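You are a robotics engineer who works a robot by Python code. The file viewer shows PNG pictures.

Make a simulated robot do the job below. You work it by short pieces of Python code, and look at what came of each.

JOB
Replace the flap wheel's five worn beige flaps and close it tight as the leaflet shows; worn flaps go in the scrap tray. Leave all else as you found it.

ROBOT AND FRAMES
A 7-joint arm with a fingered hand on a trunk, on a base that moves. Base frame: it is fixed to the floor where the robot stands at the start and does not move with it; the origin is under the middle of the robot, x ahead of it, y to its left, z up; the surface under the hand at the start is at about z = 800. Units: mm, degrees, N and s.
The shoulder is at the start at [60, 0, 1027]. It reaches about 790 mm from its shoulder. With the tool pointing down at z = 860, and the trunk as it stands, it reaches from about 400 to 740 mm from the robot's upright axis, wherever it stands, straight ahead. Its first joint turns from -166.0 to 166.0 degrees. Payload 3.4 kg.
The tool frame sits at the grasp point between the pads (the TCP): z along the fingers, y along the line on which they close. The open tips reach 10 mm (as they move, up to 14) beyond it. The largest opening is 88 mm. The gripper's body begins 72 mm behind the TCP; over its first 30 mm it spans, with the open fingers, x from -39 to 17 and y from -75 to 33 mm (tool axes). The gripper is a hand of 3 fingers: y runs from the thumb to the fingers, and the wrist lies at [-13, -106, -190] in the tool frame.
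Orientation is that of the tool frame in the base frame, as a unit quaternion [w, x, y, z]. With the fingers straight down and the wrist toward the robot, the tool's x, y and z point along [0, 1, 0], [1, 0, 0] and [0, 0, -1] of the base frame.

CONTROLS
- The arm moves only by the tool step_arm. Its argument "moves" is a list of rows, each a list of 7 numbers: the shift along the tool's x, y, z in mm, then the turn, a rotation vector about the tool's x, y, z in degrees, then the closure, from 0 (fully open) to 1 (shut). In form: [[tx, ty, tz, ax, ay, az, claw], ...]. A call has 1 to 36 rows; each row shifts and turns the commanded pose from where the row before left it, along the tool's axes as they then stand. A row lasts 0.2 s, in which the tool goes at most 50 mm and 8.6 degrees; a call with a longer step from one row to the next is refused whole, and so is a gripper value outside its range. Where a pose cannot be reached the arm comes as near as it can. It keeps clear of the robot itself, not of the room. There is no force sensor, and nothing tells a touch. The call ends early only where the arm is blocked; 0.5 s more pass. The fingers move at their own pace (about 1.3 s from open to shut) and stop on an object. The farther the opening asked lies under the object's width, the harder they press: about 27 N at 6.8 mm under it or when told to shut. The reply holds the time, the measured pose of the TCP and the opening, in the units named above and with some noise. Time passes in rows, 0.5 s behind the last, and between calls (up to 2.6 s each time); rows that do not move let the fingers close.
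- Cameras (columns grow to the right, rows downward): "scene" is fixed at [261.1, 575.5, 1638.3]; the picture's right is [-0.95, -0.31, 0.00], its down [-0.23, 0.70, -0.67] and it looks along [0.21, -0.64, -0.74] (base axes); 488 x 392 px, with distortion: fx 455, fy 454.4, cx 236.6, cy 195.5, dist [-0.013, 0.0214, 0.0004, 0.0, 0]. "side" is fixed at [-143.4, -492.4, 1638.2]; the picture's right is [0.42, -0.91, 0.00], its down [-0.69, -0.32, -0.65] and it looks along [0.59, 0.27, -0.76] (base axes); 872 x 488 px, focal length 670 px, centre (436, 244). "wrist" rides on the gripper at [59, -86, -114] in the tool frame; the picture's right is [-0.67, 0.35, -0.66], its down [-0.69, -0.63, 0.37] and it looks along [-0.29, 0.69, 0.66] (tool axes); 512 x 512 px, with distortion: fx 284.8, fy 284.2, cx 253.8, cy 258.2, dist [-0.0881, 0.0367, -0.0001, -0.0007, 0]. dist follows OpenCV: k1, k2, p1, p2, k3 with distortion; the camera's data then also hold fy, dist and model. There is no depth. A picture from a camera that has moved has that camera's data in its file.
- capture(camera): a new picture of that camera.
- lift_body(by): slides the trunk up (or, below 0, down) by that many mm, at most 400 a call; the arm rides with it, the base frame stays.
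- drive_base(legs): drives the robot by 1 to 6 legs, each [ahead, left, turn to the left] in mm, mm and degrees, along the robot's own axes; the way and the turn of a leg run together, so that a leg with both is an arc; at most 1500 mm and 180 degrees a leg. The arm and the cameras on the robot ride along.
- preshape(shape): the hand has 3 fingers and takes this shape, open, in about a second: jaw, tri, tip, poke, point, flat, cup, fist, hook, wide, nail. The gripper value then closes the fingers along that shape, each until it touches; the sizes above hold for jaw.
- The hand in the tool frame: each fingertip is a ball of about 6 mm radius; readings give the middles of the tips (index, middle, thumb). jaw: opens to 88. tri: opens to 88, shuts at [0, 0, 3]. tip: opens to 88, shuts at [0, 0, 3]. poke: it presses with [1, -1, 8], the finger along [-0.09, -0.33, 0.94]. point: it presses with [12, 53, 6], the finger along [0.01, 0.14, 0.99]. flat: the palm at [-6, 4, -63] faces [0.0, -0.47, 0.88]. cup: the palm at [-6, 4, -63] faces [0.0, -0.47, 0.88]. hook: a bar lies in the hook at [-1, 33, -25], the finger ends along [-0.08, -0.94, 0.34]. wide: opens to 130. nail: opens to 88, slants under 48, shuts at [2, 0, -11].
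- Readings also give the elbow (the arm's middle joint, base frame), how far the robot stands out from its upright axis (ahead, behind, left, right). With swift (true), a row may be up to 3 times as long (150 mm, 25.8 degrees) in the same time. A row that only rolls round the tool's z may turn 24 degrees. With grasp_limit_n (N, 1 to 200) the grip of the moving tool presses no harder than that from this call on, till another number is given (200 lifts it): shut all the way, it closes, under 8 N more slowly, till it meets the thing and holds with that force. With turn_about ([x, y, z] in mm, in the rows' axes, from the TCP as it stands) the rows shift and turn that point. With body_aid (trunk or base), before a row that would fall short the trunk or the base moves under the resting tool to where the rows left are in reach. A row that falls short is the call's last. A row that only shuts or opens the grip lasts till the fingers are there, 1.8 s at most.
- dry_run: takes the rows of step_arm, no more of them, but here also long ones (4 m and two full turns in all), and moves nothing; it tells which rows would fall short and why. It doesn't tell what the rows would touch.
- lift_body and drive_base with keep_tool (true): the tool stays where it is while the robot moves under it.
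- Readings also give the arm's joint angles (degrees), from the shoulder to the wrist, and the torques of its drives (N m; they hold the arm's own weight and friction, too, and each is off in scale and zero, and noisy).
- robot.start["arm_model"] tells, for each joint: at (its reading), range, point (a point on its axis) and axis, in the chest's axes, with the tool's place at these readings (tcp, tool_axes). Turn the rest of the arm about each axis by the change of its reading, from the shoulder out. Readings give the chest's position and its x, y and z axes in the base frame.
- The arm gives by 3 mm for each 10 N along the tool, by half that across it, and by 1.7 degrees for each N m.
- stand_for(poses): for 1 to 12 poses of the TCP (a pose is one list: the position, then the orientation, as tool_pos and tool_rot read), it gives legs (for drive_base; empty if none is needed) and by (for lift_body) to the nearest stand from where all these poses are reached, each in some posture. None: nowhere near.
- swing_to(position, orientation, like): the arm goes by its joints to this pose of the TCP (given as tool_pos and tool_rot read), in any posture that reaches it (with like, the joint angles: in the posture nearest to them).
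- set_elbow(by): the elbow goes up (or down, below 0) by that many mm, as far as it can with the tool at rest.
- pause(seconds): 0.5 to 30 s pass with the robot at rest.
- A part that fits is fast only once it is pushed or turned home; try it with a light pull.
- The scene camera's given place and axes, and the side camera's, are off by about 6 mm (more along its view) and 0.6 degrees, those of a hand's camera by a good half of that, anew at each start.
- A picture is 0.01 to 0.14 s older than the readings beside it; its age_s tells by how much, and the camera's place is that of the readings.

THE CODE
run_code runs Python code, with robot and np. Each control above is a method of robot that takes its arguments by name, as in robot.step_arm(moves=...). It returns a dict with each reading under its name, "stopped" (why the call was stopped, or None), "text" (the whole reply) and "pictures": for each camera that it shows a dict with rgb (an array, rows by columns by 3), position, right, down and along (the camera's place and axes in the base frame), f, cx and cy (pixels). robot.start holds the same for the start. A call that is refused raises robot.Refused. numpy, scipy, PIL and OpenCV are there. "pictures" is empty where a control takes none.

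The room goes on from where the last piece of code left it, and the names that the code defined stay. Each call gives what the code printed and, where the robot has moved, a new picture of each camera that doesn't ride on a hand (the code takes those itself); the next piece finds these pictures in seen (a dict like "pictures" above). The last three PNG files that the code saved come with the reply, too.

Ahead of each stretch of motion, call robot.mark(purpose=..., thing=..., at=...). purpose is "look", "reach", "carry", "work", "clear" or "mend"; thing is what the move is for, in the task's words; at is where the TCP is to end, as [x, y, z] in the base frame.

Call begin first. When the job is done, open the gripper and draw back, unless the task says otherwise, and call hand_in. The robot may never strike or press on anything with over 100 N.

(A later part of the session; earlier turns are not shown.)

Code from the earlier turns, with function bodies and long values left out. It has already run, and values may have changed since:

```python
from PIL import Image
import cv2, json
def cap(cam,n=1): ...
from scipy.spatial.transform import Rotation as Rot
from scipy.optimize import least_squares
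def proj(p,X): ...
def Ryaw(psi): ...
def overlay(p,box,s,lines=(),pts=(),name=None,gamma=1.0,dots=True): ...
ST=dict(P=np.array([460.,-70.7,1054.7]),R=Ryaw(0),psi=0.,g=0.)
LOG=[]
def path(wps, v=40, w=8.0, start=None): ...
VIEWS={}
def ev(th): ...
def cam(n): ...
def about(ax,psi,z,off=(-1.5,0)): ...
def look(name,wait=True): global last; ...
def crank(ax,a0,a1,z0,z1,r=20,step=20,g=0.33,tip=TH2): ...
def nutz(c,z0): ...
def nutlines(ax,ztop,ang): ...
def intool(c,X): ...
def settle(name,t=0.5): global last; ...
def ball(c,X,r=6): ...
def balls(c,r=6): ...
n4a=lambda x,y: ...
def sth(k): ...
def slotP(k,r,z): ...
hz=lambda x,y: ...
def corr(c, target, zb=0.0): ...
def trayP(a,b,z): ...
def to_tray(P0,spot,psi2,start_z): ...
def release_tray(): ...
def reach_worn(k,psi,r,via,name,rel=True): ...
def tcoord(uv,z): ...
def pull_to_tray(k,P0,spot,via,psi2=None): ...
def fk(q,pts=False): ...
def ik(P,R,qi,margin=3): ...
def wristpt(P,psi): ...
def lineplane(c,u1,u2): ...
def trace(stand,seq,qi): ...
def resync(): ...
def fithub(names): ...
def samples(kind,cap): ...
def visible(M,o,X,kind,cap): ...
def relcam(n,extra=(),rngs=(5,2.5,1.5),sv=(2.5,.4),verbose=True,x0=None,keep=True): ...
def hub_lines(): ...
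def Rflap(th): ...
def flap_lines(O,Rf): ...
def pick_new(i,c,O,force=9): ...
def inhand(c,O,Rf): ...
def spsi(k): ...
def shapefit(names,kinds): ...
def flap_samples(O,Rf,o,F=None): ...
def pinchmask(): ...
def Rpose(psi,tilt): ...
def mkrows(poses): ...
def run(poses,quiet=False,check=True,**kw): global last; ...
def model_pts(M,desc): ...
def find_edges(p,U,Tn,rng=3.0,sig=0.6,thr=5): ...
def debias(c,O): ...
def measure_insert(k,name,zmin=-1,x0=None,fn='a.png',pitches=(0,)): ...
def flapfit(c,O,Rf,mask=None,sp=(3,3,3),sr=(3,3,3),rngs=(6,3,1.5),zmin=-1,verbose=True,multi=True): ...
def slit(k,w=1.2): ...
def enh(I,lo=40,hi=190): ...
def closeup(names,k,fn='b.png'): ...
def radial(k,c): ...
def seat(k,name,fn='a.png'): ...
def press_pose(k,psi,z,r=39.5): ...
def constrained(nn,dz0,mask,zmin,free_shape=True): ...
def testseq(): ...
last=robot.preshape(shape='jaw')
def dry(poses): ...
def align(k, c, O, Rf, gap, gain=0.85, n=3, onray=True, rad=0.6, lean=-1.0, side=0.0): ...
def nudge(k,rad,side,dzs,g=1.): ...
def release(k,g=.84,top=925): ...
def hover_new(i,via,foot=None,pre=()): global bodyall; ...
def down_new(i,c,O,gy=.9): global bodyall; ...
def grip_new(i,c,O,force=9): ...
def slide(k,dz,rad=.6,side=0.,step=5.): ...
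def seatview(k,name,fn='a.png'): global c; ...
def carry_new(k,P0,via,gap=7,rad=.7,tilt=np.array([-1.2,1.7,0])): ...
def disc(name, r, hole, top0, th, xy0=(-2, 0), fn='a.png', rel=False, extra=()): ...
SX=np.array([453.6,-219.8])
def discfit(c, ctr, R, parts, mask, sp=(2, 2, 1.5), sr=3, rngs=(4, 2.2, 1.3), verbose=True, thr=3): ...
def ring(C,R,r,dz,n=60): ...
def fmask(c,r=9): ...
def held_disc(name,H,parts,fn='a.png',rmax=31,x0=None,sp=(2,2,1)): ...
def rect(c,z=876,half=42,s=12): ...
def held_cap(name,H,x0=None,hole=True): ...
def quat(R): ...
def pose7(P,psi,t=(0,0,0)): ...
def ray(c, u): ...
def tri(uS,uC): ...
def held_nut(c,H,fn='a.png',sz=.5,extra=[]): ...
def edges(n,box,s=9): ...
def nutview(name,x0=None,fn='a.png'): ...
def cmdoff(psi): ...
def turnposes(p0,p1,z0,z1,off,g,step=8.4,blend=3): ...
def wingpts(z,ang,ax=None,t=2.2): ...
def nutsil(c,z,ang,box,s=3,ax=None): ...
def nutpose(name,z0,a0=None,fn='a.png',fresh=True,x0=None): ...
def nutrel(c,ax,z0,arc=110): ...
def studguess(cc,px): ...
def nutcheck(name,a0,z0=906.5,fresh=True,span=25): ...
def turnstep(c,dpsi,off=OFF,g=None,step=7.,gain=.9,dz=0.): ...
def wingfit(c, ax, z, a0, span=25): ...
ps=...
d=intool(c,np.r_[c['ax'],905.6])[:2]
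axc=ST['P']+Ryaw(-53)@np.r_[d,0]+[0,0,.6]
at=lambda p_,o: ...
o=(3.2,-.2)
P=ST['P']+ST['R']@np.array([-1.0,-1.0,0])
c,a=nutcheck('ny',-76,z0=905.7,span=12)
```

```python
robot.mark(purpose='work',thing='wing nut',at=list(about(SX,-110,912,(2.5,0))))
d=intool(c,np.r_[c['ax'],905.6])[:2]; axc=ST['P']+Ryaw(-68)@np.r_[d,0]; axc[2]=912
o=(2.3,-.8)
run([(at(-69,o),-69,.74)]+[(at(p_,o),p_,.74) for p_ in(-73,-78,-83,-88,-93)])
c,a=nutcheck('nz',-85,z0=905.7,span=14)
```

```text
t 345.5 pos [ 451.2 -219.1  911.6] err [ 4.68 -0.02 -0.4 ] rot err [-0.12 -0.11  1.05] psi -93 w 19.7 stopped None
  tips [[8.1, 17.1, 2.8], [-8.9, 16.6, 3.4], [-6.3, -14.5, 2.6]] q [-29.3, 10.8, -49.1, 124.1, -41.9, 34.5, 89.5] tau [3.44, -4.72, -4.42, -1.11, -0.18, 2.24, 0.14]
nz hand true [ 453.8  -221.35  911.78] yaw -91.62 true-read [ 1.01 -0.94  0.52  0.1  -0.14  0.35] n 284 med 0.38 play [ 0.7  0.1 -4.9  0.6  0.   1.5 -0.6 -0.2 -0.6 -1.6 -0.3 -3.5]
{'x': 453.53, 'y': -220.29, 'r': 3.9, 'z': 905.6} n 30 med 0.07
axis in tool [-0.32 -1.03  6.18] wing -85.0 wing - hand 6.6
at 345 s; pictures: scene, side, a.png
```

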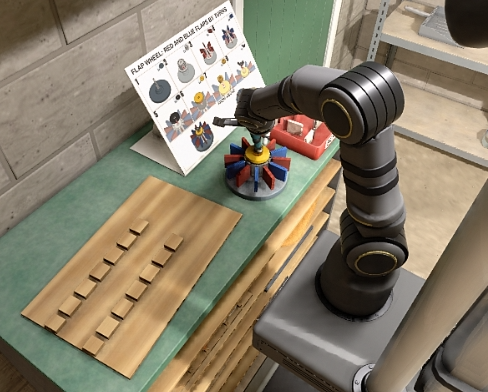

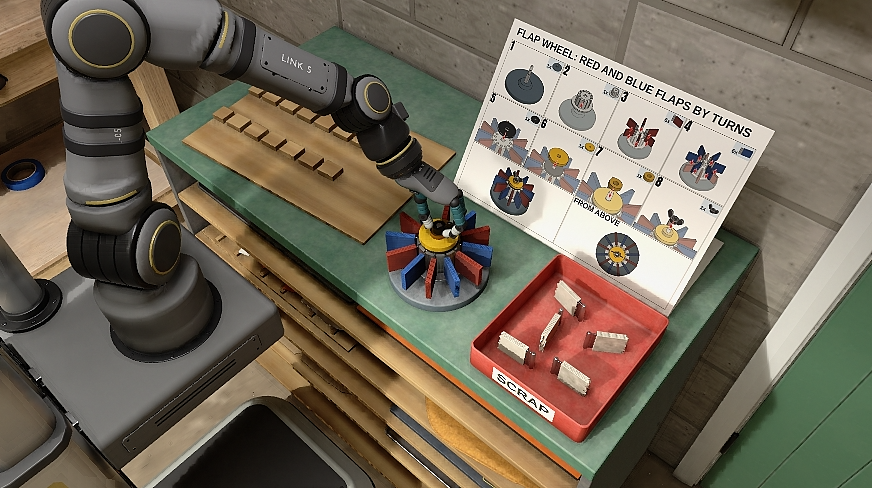

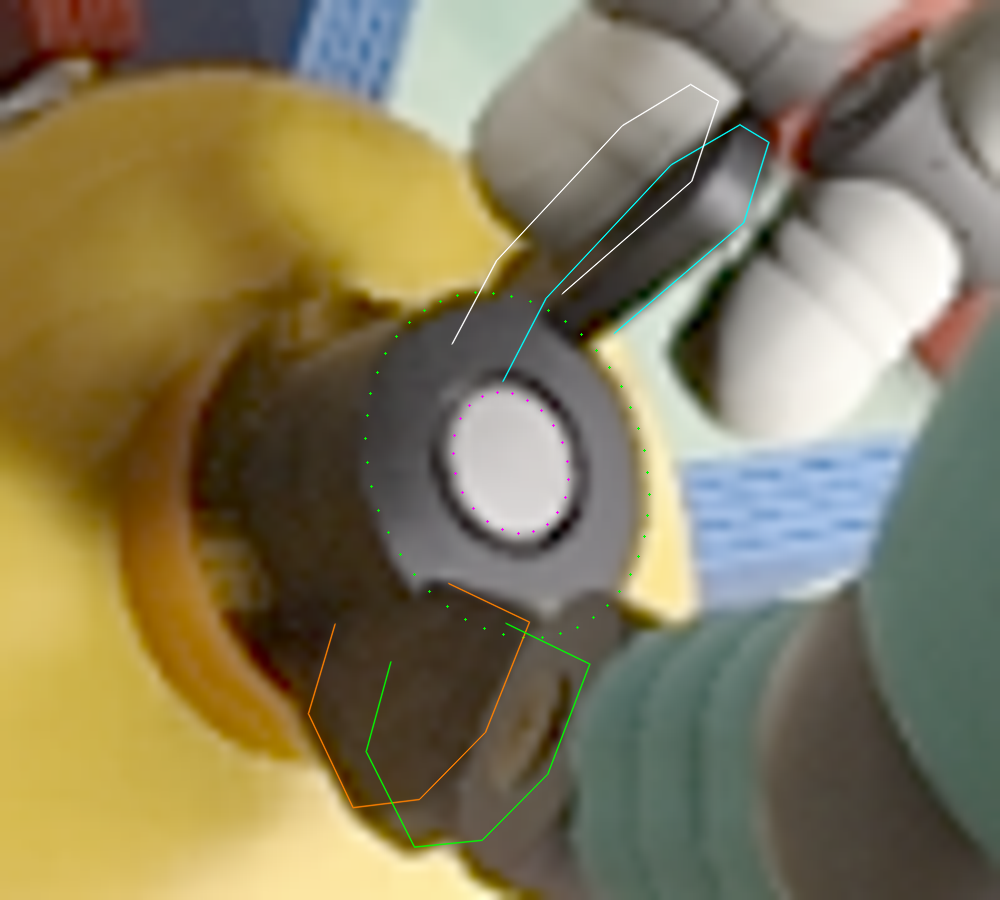

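```python
AM=robot.start['arm_model']; print(AM if len(str(AM))<1800 else str(AM)[:1800])
print(last['chest axes'])
```

```text
{'at': [-7.01, -8.88, -20.83, 112.7, 8.71, 39.95, -19.49], 'range': [[-164.0, 164.0], [-84.0, 118.0], [-147.0, 147.0], [2.0, 147.0], [-164.0, 164.0], [-115.0, 115.0], [-172.0, 172.0]], 'point': [[60.5, -0.4, -153.2], [60.5, -0.4, 0.3], [48.6, -1.9, 77.5], [53.7, -13.7, 262.5], [155.4, -38.7, 270.9], [354.9, -84.0, 218.4], [397.0, -84.0, 162.5]], 'axis': [[-0.0005, 0.0004, -1.0], [-0.122, 0.9925, 0.0005], [-0.1527, -0.0192, 0.9881], [0.2346, 0.9705, 0.0552], [0.9446, -0.2142, -0.2486], [0.2667, 0.9426, 0.201], [0.6013, 0.0003, -0.799]], 'slides': [False, False, False, False, False, False, False], 'tcp': [460.7, -71.2, 28.5], 'tool_axes': [[0.0001, 1.0, 0.0004], [1.0, -0.0001, -0.0006], [-0.0006, 0.0004, -1.0]]}
[[0.9565, -0.2917, -0.0007], [0.2917, 0.9565, -0.0008], [0.0009, 0.0005, 1.0]]
at 345 s; pictures: none, as the robot has not moved
```

```python
def fk(l):
    q=np.radians(np.array(l['joint angles'])-AM['at']); Rc=np.array(l['chest axes']).T; R=np.eye(3); t=np.zeros(3); out=[]
    for i in range(7):
        a=np.array(AM['axis'][i]); p=np.array(AM['point'][i])/1000; aw=R@a; pw=R@p+t
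        Ri=Rot.from_rotvec(aw*q[i]).as_matrix(); R=Ri@R; t=Ri@(t-pw)+pw; out.append((Rc@aw,Rc@pw,Rc@R))
    return out,Rc@(R@np.array(AM['tcp'])/1000+t)
def greg(l):
    J,tcp=fk(l); g=np.array([0,0,9.81]); Y=np.zeros((7,28+7))
    for j,(a,p,_) in enumerate(J):
        for i in range(j,7):
            Y[j,4*i]=a@np.cross(J[i][1]-p,g)
            for k in range(3): Y[j,4*i+1+k]=a@np.cross(J[i][2][:,k],g)
        Y[j,28+j]=1
    return Y
free=[l for s,l in LOG if l['time']<316.5 and (s['g']<.9 and s['g']!=.33 or l['tool_pos'][2]>913 and l['time']<293)]
W=1/np.array([.3,.6,.35,.25,.08,.08,.04])
Y=np.vstack([greg(l)*W[:,None] for l in free]); y=np.concatenate([np.array(l['joint torques'])*W for l in free])
th=np.linalg.lstsq(np.vstack([Y,np.eye(35)*.05]),np.r_[y,np.zeros(35)],rcond=None)[0]
res_=np.array([np.array(l['joint torques'])-greg(l)@th for l in free]); sd=res_.std(0); print(len(free),sd)
def wrench(l,ax=SX):
    J,tcp=fk(l); P=tcp+(np.r_[ax,908]-l['tool_pos'])/1000; e=np.array(l['joint torques'])-greg(l)@th
    A=np.array([np.r_[np.cross(a,P-p),a] for a,p,_ in J])/sd[:,None]
    A=np.vstack([A,np.diag(1/np.array([30,30,30,.1,.1,5]))]); w=np.linalg.lstsq(A,np.r_[e/sd,np.zeros(6)],rcond=None)[0]
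    return w,np.sqrt(np.diag(np.linalg.inv(A.T@A)))
for s,l in LOG:
    if l['time']>297 or l['time']<11.5:
        w,e=wrench(l); print(round(l['time'],1),round(s['psi']),'hand pushes',w[:3].round(1),'torque z %.2f +- %.2f'%(w[5],e[5]))
```

```text
61 [0.28 0.85 0.24 0.42 0.12 0.08 0.05]
2.2 -18 hand pushes [-1.1  0.7  1.8] torque z -0.05 +- 0.08
4.8 -20 hand pushes [ 0.6 -0.3 -0.9] torque z 0.03 +- 0.09
6.7 -20 hand pushes [-0.3  4.  -1.4] torque z -0.11 +- 0.09
8.8 30 hand pushes [-8.4  6.2 -3. ] torque z 0.05 +- 0.08
11.0 28 hand pushes [-0.4  0.   0.4] torque z -0.03 +- 0.08
297.5 -10 hand pushes [-1.  -1.7 -0.6] torque z 0.01 +- 0.08
299.8 -10 hand pushes [-0.4  0.2  0.9] torque z 0.04 +- 0.08
307.3 -10 hand pushes [-1.8  2.2  2.1] torque z -0.13 +- 0.07
313.3 -10 hand pushes [ 1.2 -2.1 -0.3] torque z -0.07 +- 0.06
316.4 56 hand pushes [-0.4  0.1 -0.2] torque z 0.01 +- 0.07
320.1 -58 hand pushes [-0.1  0.6  1.4] torque z -0.06 +- 0.08
321.4 -86 hand pushes [0.  0.9 2.3] torque z -0.11 +- 0.08
322.6 -114 hand pushes [0.3 2.  1. ] torque z -0.12 +- 0.08
323.8 -142 hand pushes [0.4 0.7 0.7] torque z -0.15 +- 0.08
324.9 -170 hand pushes [ 0.7  0.1 -0.6] torque z -0.17 +- 0.07
326.4 -198 hand pushes [ 1.2  1.1 -0.3] torque z -0.09 +- 0.07
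327.6 -212 hand pushes [ 1.5  2.7 -0.1] torque z -0.25 +- 0.07
328.8 -225 hand pushes [2.9 3.8 0.6] torque z -0.36 +- 0.07
330.0 -238 hand pushes [-2.8 -1.3  1.6] torque z -0.07 +- 0.07
335.2 -14 hand pushes [-0.5  0.2  0.6] torque z -0.08 +- 0.08
337.8 -34 hand pushes [-5.3 -1.3  2.3] torque z -0.17 +- 0.08
339.4 -53 hand pushes [-0.  -0.   0.4] torque z -0.07 +- 0.09
342.4 -72 hand pushes [-4.3 -2.7 -5.8] torque z -0.19 +- 0.08
343.8 -68 hand pushes [-2.5 -4.4 -5.7] torque z -0.14 +- 0.08
345.5 -93 hand pushes [-9.2 -0.6  0.8] torque z -0.48 +- 0.08
at 345 s; pictures: none, as the robot has not moved
```

```python
axc=axc+Ryaw(-93)@np.array([0,0,0.]); P0=ST['P'].copy()
ps=[(at(p_,o)+Ryaw(p_)@np.array([s_,0,0]),p_,.74) for p_,s_ in((-95.5,2.2),(-98,4.2),(-101,5.2),(-104,5.5))]
run(ps)
c,a=nutcheck('oa',-87,z0=905.7,span=12); print(wrench(last)[0].round(2))
```

```text
t 346.8 pos [ 453.5 -221.4  912.3] err [ 1.73 -1.45  0.3 ] rot err [-0.06 -0.45  1.37] psi -104 w 19.1 stopped None
  tips [[7.1, 14.9, 3.4], [-9.5, 17.7, 4.1], [-10.0, -14.7, -0.5]] q [-28.8, 15.9, -48.0, 119.2, -35.3, 41.1, 94.5] tau [1.11, -6.35, -3.6, -2.74, -0.23, 0.86, 0.56]
oa hand true [ 456.11 -223.26  911.84] yaw -102.36 true-read [ 2.05 -1.01  0.62  0.4   0.08  0.4 ] n 292 med 0.47 play [ 0.4 -0.1 -5.1  0.5  0.   1.7 -0.6 -0.2 -0.6 -1.6 -0.4 -3.6]
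{'x': 453.63, 'y': -220.28, 'r': 3.9, 'z': 905.6} n 30 med 0.15
axis in tool [-3.07 -2.33  6.25] wing -93.5 wing - hand 8.9
[-2.27 -1.17  0.97 -0.06  0.01 -0.68]
at 347 s; pictures: scene, side, a.png
```

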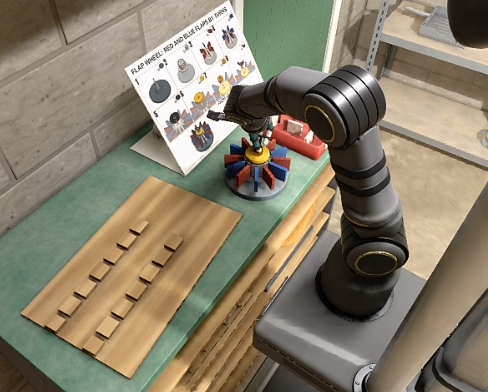

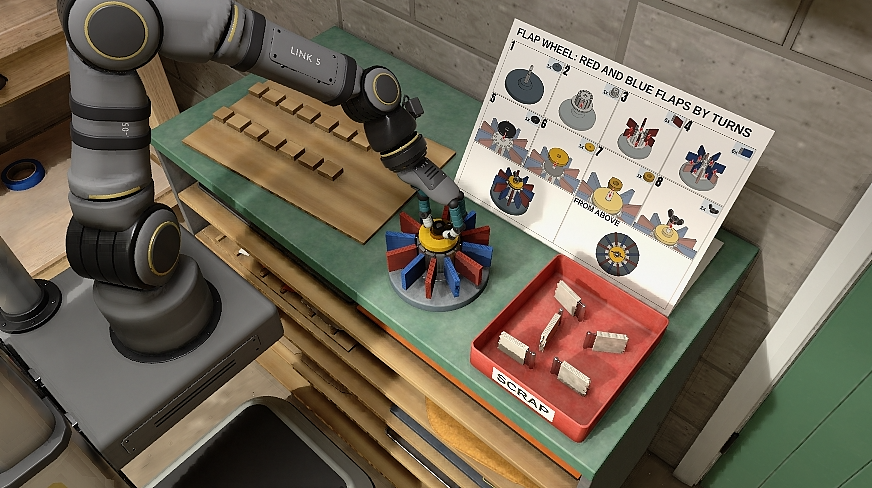

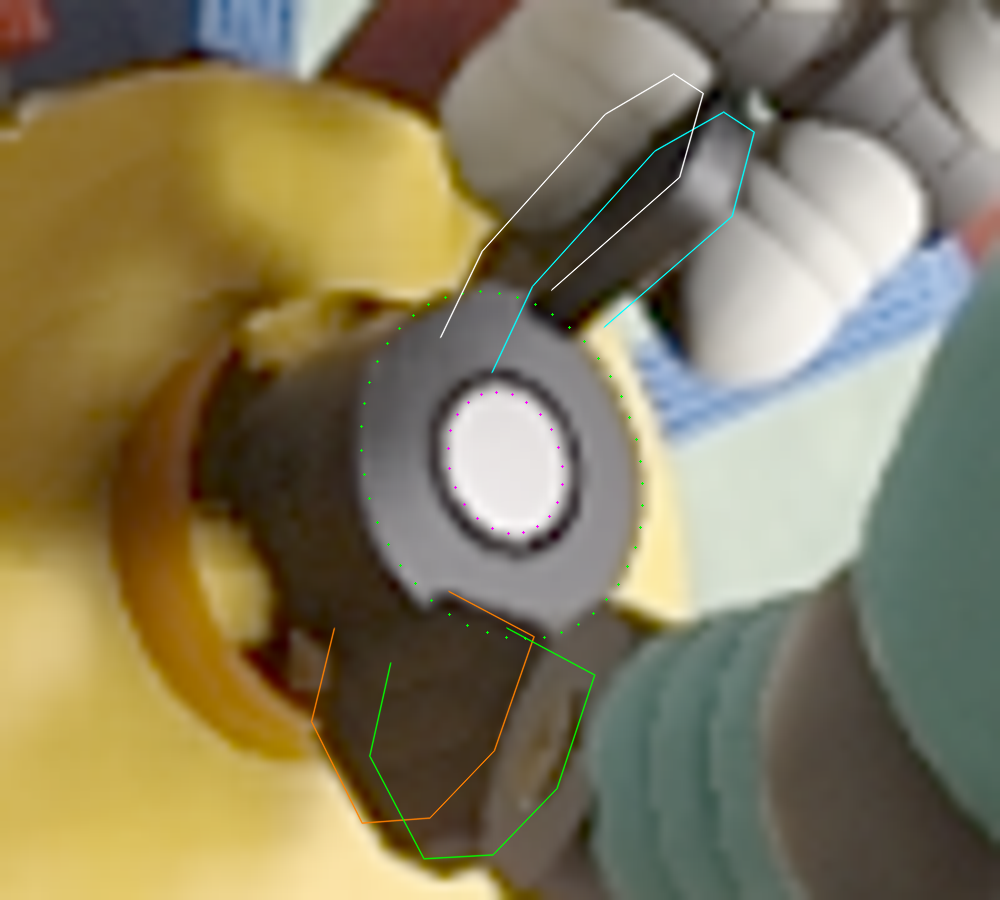

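```python
import io,contextlib
names=['n1','n2','n3','n4','n5','n6','n7','n8','n9','ni','nj','nk','nu','nw','ny']
ims=[]
for n in names:
    cc=VIEWS[n].get('rel') or cam(n); ax=SX if n not in('n1','n2') else np.array([456.5,-221.95])
    u=proj(cc,np.r_[ax,907][None])[0].astype(int)
    I=overlay(cc,(u[0]-50,u[1]-50,u[0]+50,u[1]+50),3,gamma=.5); cv2.putText(I,'%s %d %s'%(n,VIEWS[n]['cmd']['psi'],'rel' in VIEWS[n]),(4,16),0,.55,(255,0,255),2); ims.append(I)
Image.fromarray(np.vstack([np.hstack(ims[i:i+5]) for i in(0,5,10)])).save('a.png')
```

```text
at 347 s; pictures: a.png
```

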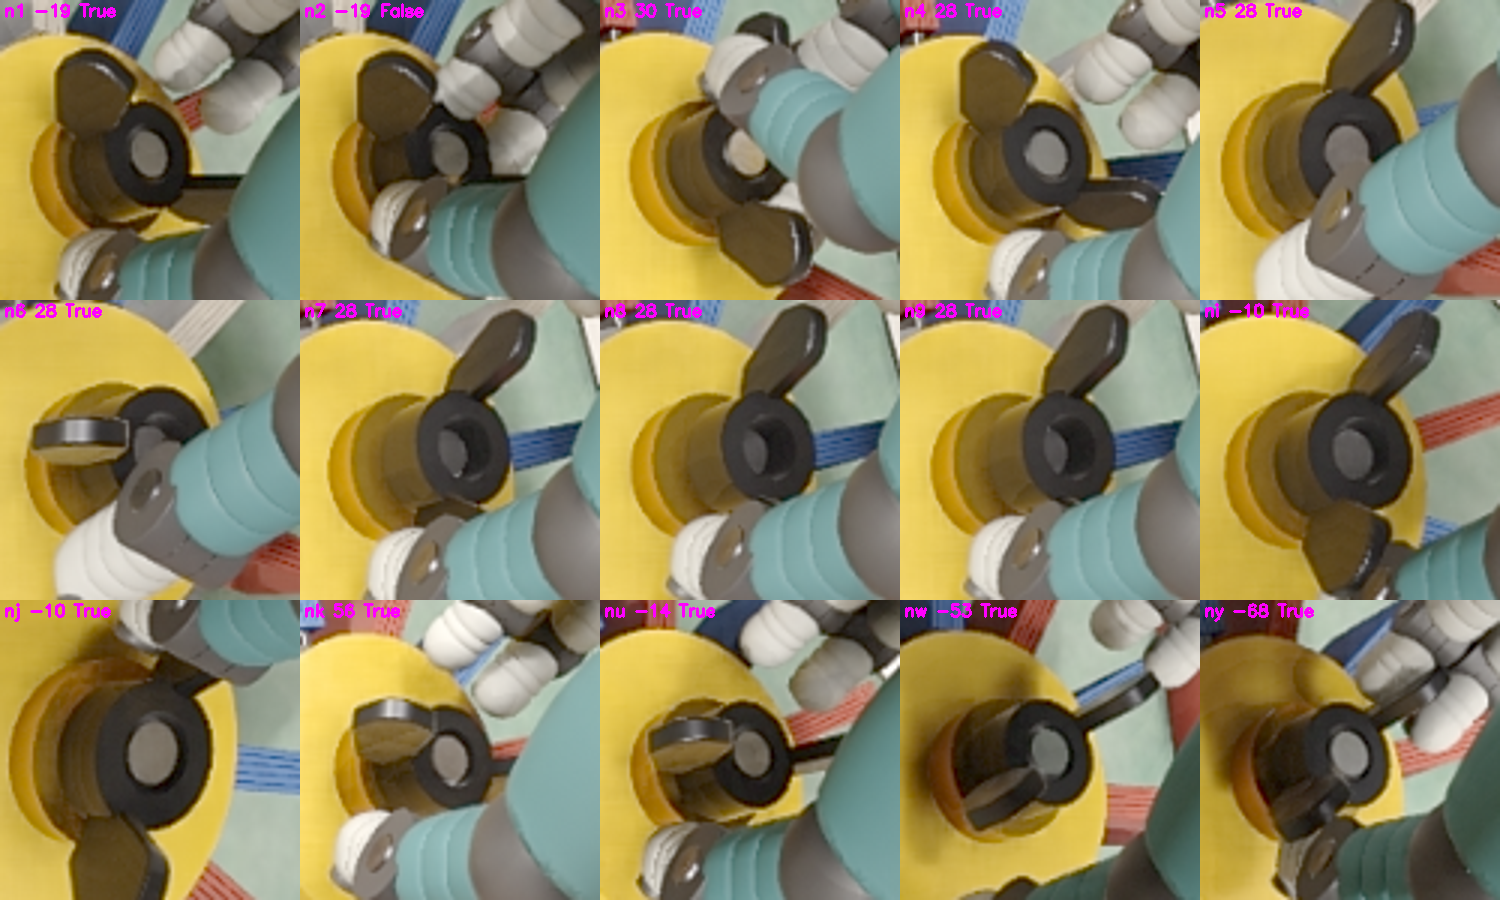

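```python
from scipy.ndimage import map_coordinates as mc
def profile(c,ax,a,rs,z=905.6):
    U=proj(c,np.r_[ax,z]+rs[:,None]*ev(a)); im=np.clip(c['rgb'],0,255)
    return np.stack([mc(im[...,k],[U[:,1],U[:,0]],order=3) for k in range(3)],1)
def cross(rs,v,lo,hi,rising):
    mid=(lo+hi)/2; s=(v-mid)*(1 if rising else -1); i=np.where((s[:-1]<0)&(s[1:]>=0))[0]
    return None if len(i)==0 else rs[i[0]]+(rs[1]-rs[0])*(-s[i[0]])/(s[i[0]+1]-s[i[0]])
def depth(n,ax,wing):
    c=VIEWS[n]['rel']; ax=np.array(ax,float)
    for it in range(3):
        A=[];b=[]
        for a in np.arange(0,360,10):
            rs=np.arange(2.4,5.4,.05); v=profile(c,ax,a,rs).mean(1); hi=v[:8].mean(); lo=v[30:].min()
            r=cross(rs,v,lo,hi,False)
            if r and lo<.55*hi and 3.3<r<4.9: A.append([np.cos(np.radians(a)),np.sin(np.radians(a)),1]); b.append(r)
        A=np.array(A); b=np.array(b); x=least_squares(lambda x:A@x-b,[0,0,4],loss='soft_l1',f_scale=.05).x; ax=ax+x[:2]
    d=ax-np.array(c['position'])[:2]; ph=np.degrees(np.arctan2(d[1],d[0])); tn=np.linalg.norm(d)/(c['position'][2]-906); out=[]
    for a in np.arange(-55,56,5):
        if abs((ph+a-wing+90)%180-90)<27: continue
        rs=np.arange(8,12.5,.05); V=profile(c,ax,ph+a,rs); v=V.mean(1); lo=v[:14].mean(); hi=v[62:80].mean(); r=cross(rs,v,lo,hi,True)
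        if r and hi>lo+45: out.append((a,(r-9.55)/np.cos(np.radians(a))/tn))
    out=np.array(out); return np.median(out[:,1]) if len(out) else np.nan,len(out),x[2],len(A)
for n,w in(('n1',70.5),('n4',110),('nj',-5.5),('nk',-5.5),('nm',-123),('nn',-151),('no',-178),('nq',-228),('nr',-239),('ns',-247),('nt',-248),('nu',-248),('nw',-251),('ny',-259),('nz',-265),('oa',-273)):
    cc=VIEWS[n]['rel']; ax={'n1':(456.5,-221.95),'n4':(453.73,-219.58),'nj':(453.81,-220.48),'nk':(453.9,-220.2)}.get(n) or cc['ax']
    try:
        dz,k,rs_,m=depth(n,ax,w); print(n,w,'over the tip %.2f (n %d; stud r %.2f n %d) -> at wing -273: %.2f'%(dz,k,rs_,m,dz+(-273-w)*1.5/360))
    except Exception as e: print(n,'err',e)
```

```text
n1 70.5 over the tip 0.53 (n 8; stud r 4.00 n 36) -> at wing -273: -0.90
n4 110 over the tip 0.66 (n 14; stud r 4.03 n 35) -> at wing -273: -0.93
nj -5.5 over the tip 1.70 (n 20; stud r 4.04 n 36) -> at wing -273: 0.58
nk -5.5 over the tip 1.74 (n 5; stud r 4.06 n 33) -> at wing -273: 0.62
nm -123 over the tip 0.80 (n 8; stud r 4.07 n 36) -> at wing -273: 0.17
nn -151 over the tip 0.77 (n 7; stud r 4.08 n 36) -> at wing -273: 0.26
no -178 over the tip 0.59 (n 8; stud r 4.09 n 36) -> at wing -273: 0.19
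nq -228 over the tip 0.48 (n 8; stud r 4.10 n 36) -> at wing -273: 0.29
nr -239 over the tip 0.27 (n 12; stud r 4.16 n 32) -> at wing -273: 0.13
ns -247 over the tip 0.26 (n 11; stud r 4.16 n 29) -> at wing -273: 0.15
nt -248 over the tip 0.27 (n 12; stud r 4.12 n 34) -> at wing -273: 0.17
nu -248 over the tip 0.44 (n 10; stud r 4.03 n 35) -> at wing -273: 0.33
nw -251 over the tip 0.48 (n 12; stud r 4.06 n 36) -> at wing -273: 0.38
ny -259 over the tip 0.03 (n 12; stud r 4.05 n 36) -> at wing -273: -0.03
nz -265 over the tip 0.12 (n 14; stud r 4.10 n 36) -> at wing -273: 0.08
oa -273 over the tip 0.10 (n 15; stud r 4.10 n 36) -> at wing -273: 0.10
at 347 s; pictures: none, as the robot has not moved
```

```python
Pe=at(-82,o)+Ryaw(-82)@np.array([1.5,0,0])
robot.mark(purpose='clear',thing='wing nut',at=[Pe[0],Pe[1],945.])
ps=[(at(p_,o)+Ryaw(p_)@np.array([s_,0,0]),p_,.74) for p_,s_ in((-98,4.3),(-91,2.8),(-85,1.8))]
ps+=[(Pe+[0,0,1],-82,.55),(Pe+[0,0,6],-82,.35),(Pe+[0,0,18],-82,.2),(Pe+[0,0,33],-82,.1)]
run(ps)
c,a,z=nutpose('ob',905.8,a0=-92,fn='b.png')
overlay(c,(20,130,400,512),2.7,gamma=.75,name='a.png')
```

```text
t 348.7 pos [ 448.7 -220.4  944.3] err [ 0.52 -1.1  -0.7 ] rot err [-0.2  -0.36 -0.09] psi -82 w 78.7 stopped None
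  tips [[4.5, 44.7, 2.5], [-10.1, 45.4, 3.9], [0.3, -45.4, 2.9]] q [-28.4, 1.1, -48.9, 125.0, -45.8, 34.9, 78.9] tau [-0.01, -4.34, -0.06, -4.24, -0.17, -0.19, 0.07]
ob hand true [ 451.02 -223.63  944.35] yaw -81.87 true-read [ 0.28 -1.11  0.41  0.2   0.14  0.19] n 292 med 0.39 play [ 0.4 -0.  -5.3  0.6  0.1  1.7 -0.6 -0.2 -0.6 -1.5 -0.3 -3.4]
{'x': 453.6, 'y': -219.8, 'r': 9.55, 'z': 906.61} n 32 med 0.57
wings at -92.5, top z 906.61
at 349 s; pictures: scene, side, b.png, a.png
```

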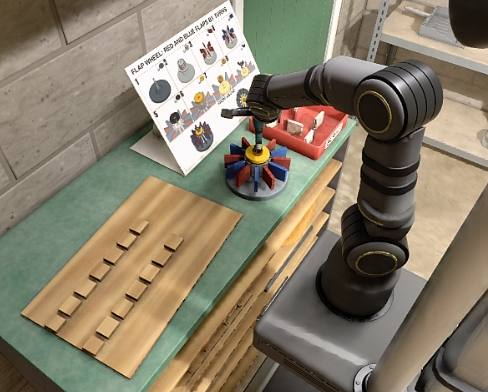

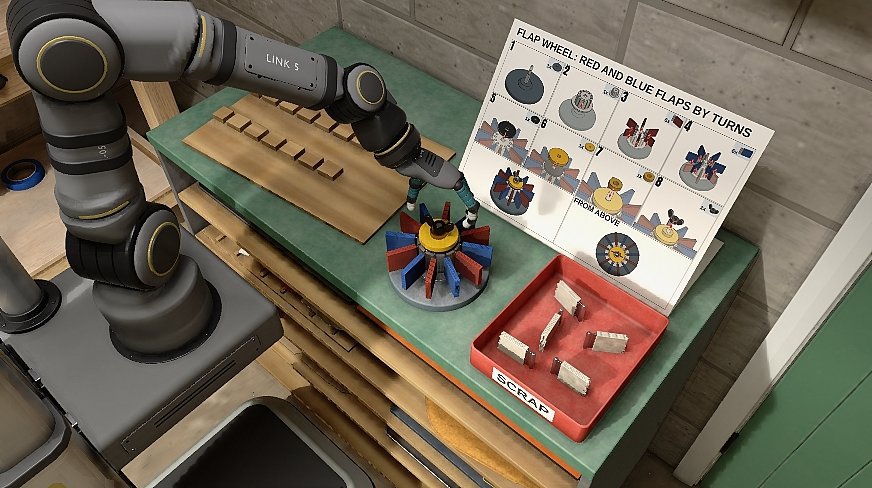

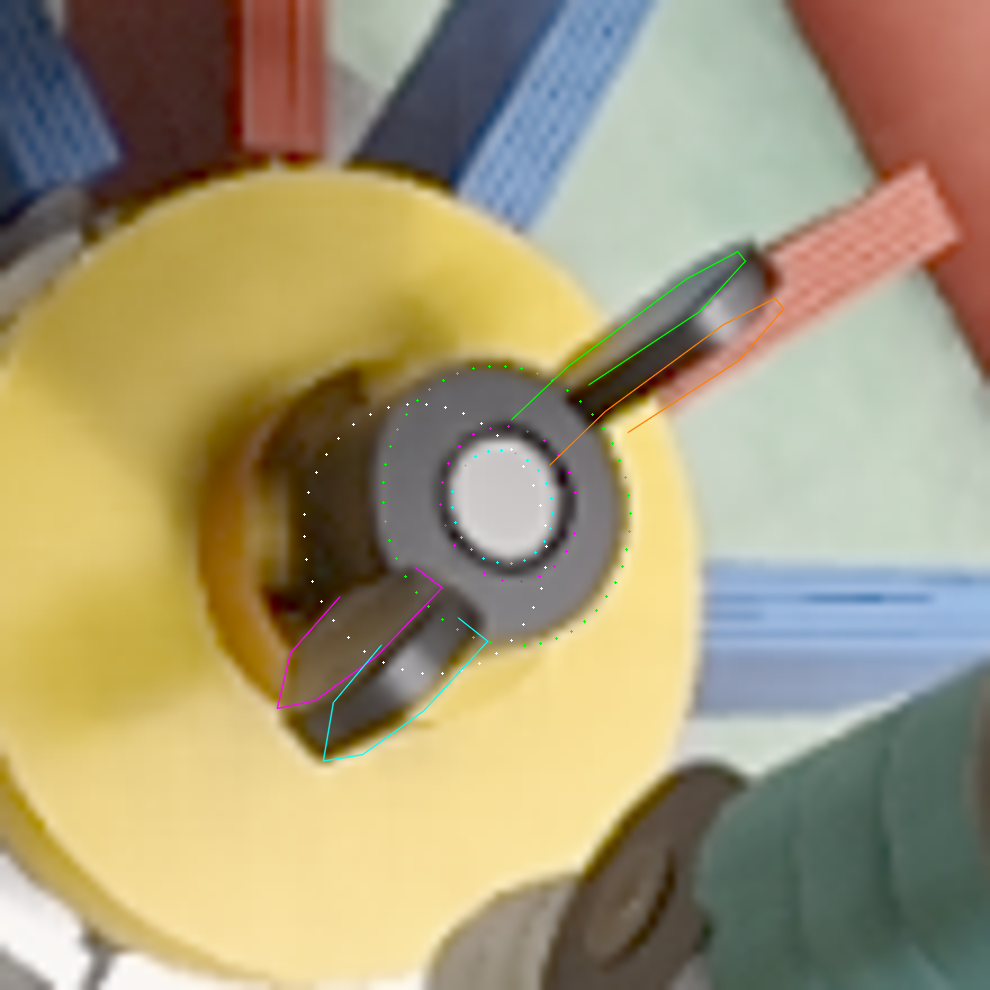

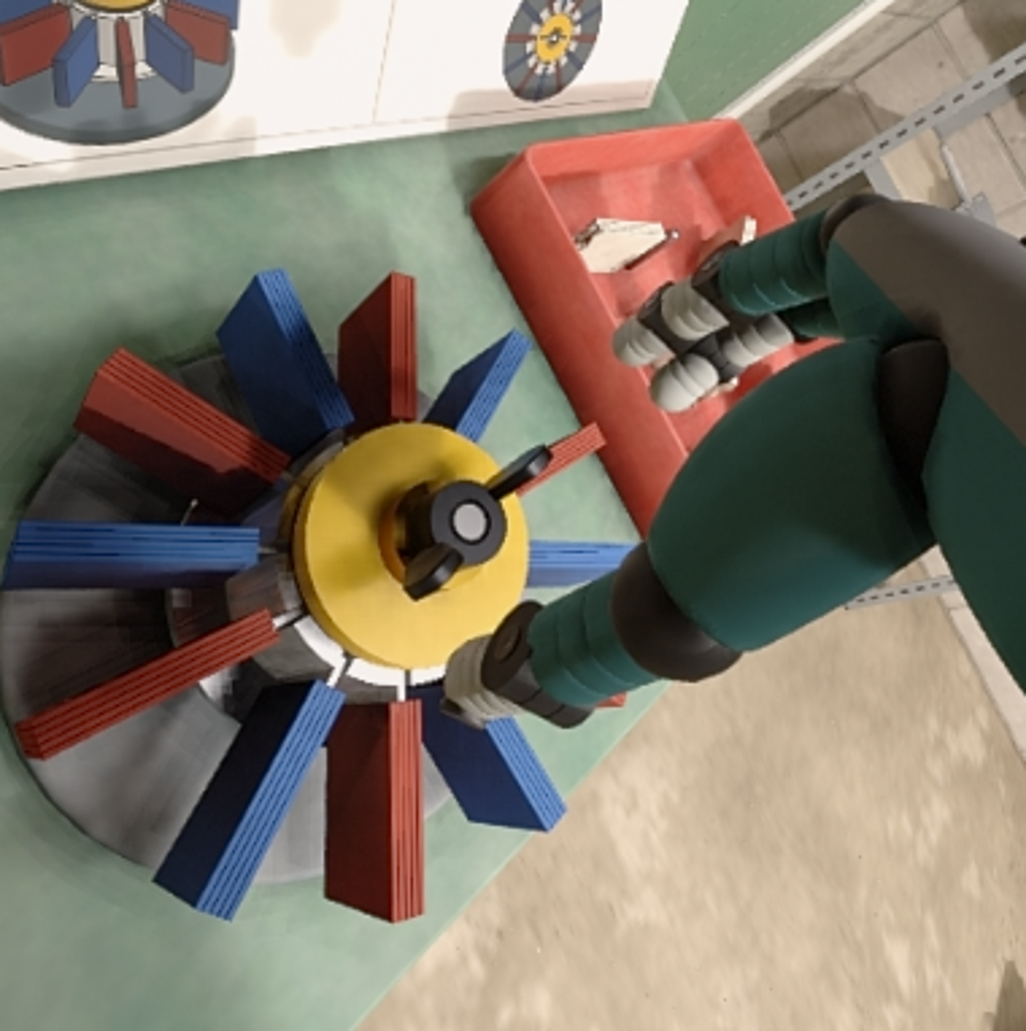

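```python
tg=np.array([470,-110,1040.])
robot.mark(purpose='clear',thing='flap wheel',at=list(tg))
run(path([(np.array([451,-205,990.]),-82,0.,30),(tg,-82,0.,36)],v=36))
s0=robot.start['pictures']['side']['rgb']; s1=cap('side',4)['rgb']
Image.fromarray(np.vstack([np.array(s0),np.clip(s1,0,255)]).astype(np.uint8)).save('a.png')
I=Image.fromarray(np.clip(s1,0,255).astype(np.uint8)).crop((370,10,790,450)).resize((1050,1100),Image.LANCZOS); I.save('b.png')
```

```text
t 350.2 pos [ 467.8 -112.8 1037.8] err [-2.2 -2.8 -2.2] rot err [-0.01  0.11 -0.09] psi -82.0 w 82.7 stopped None
  tips [[5.0, 50.0, 2.2], [-10.2, 50.2, 3.3], [0.1, -50.3, 1.0]] q [-37.7, -16.2, -31.8, 121.0, -47.8, 67.4, 88.2] tau [-0.35, -2.72, 0.77, -4.32, -0.32, -0.13, 0.02]
at 350 s; pictures: scene, side, a.png, b.png
```

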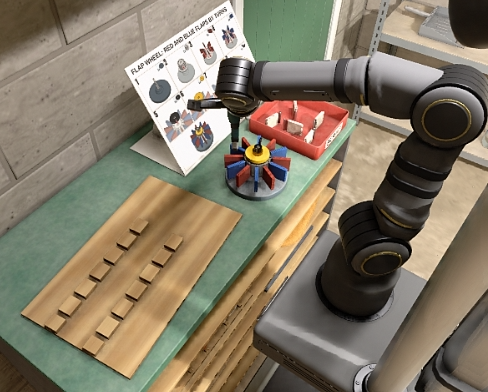

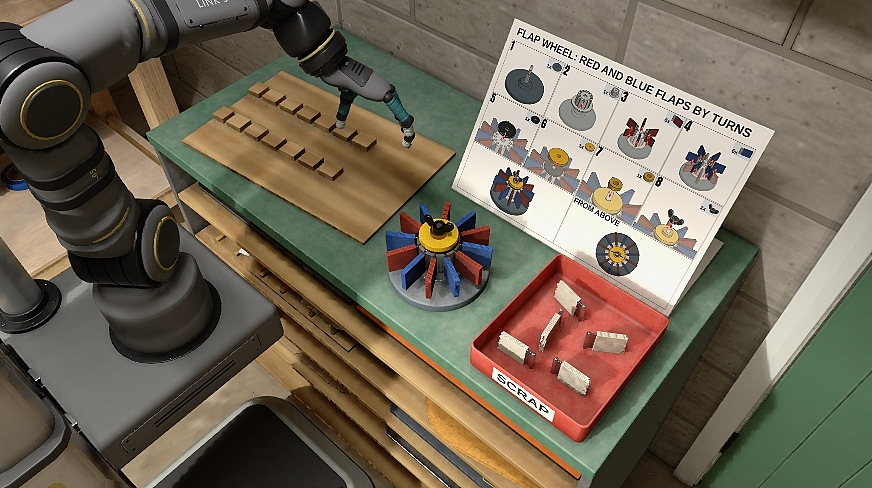

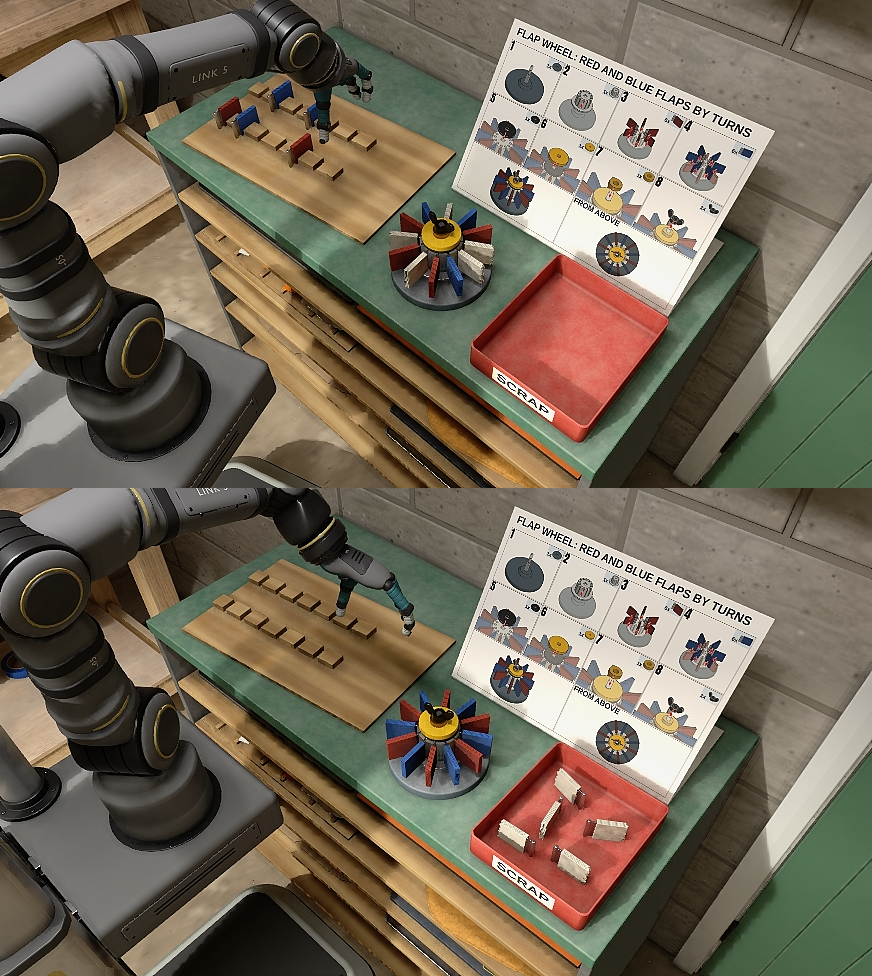

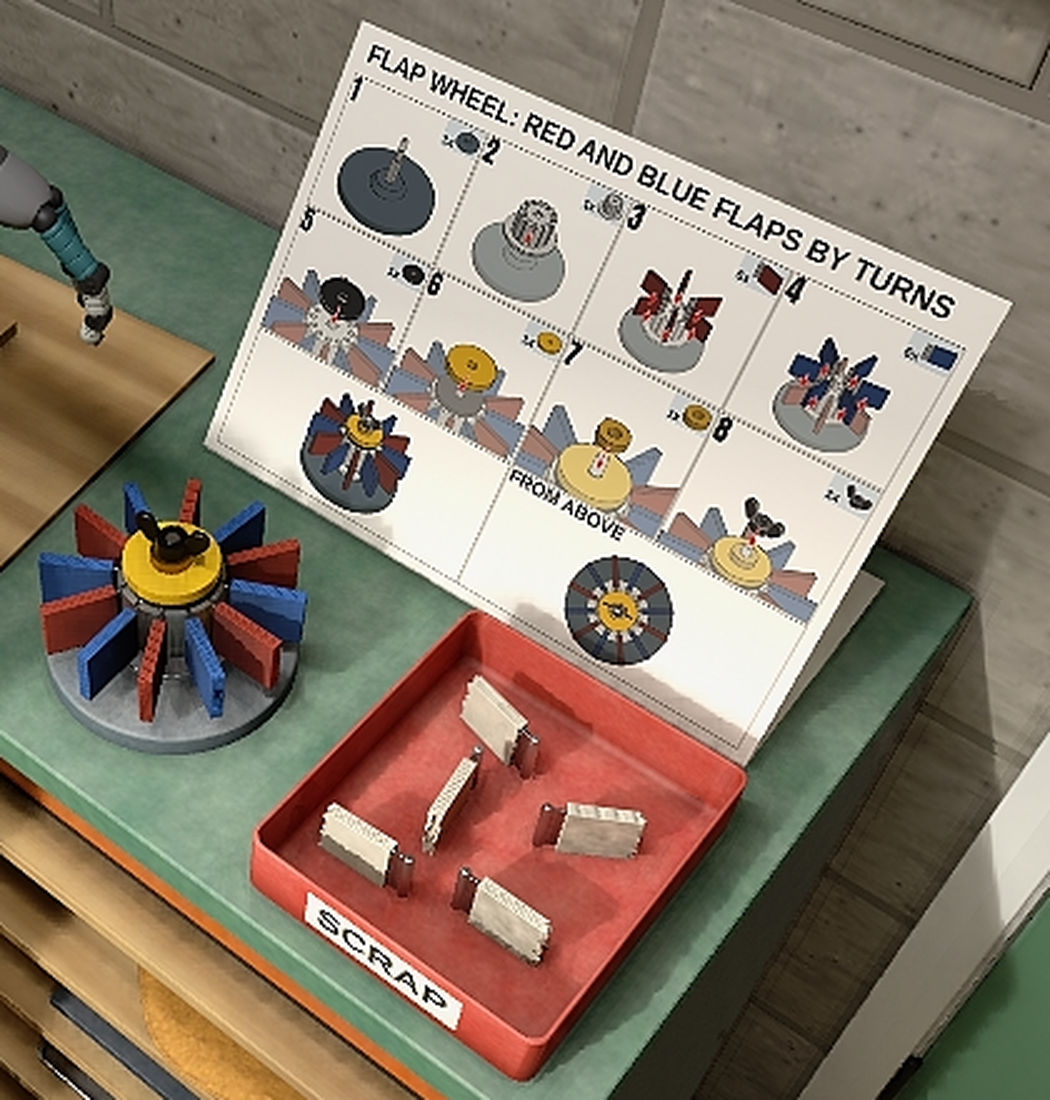

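Request:
hand_in()

```text
Handed in.
```

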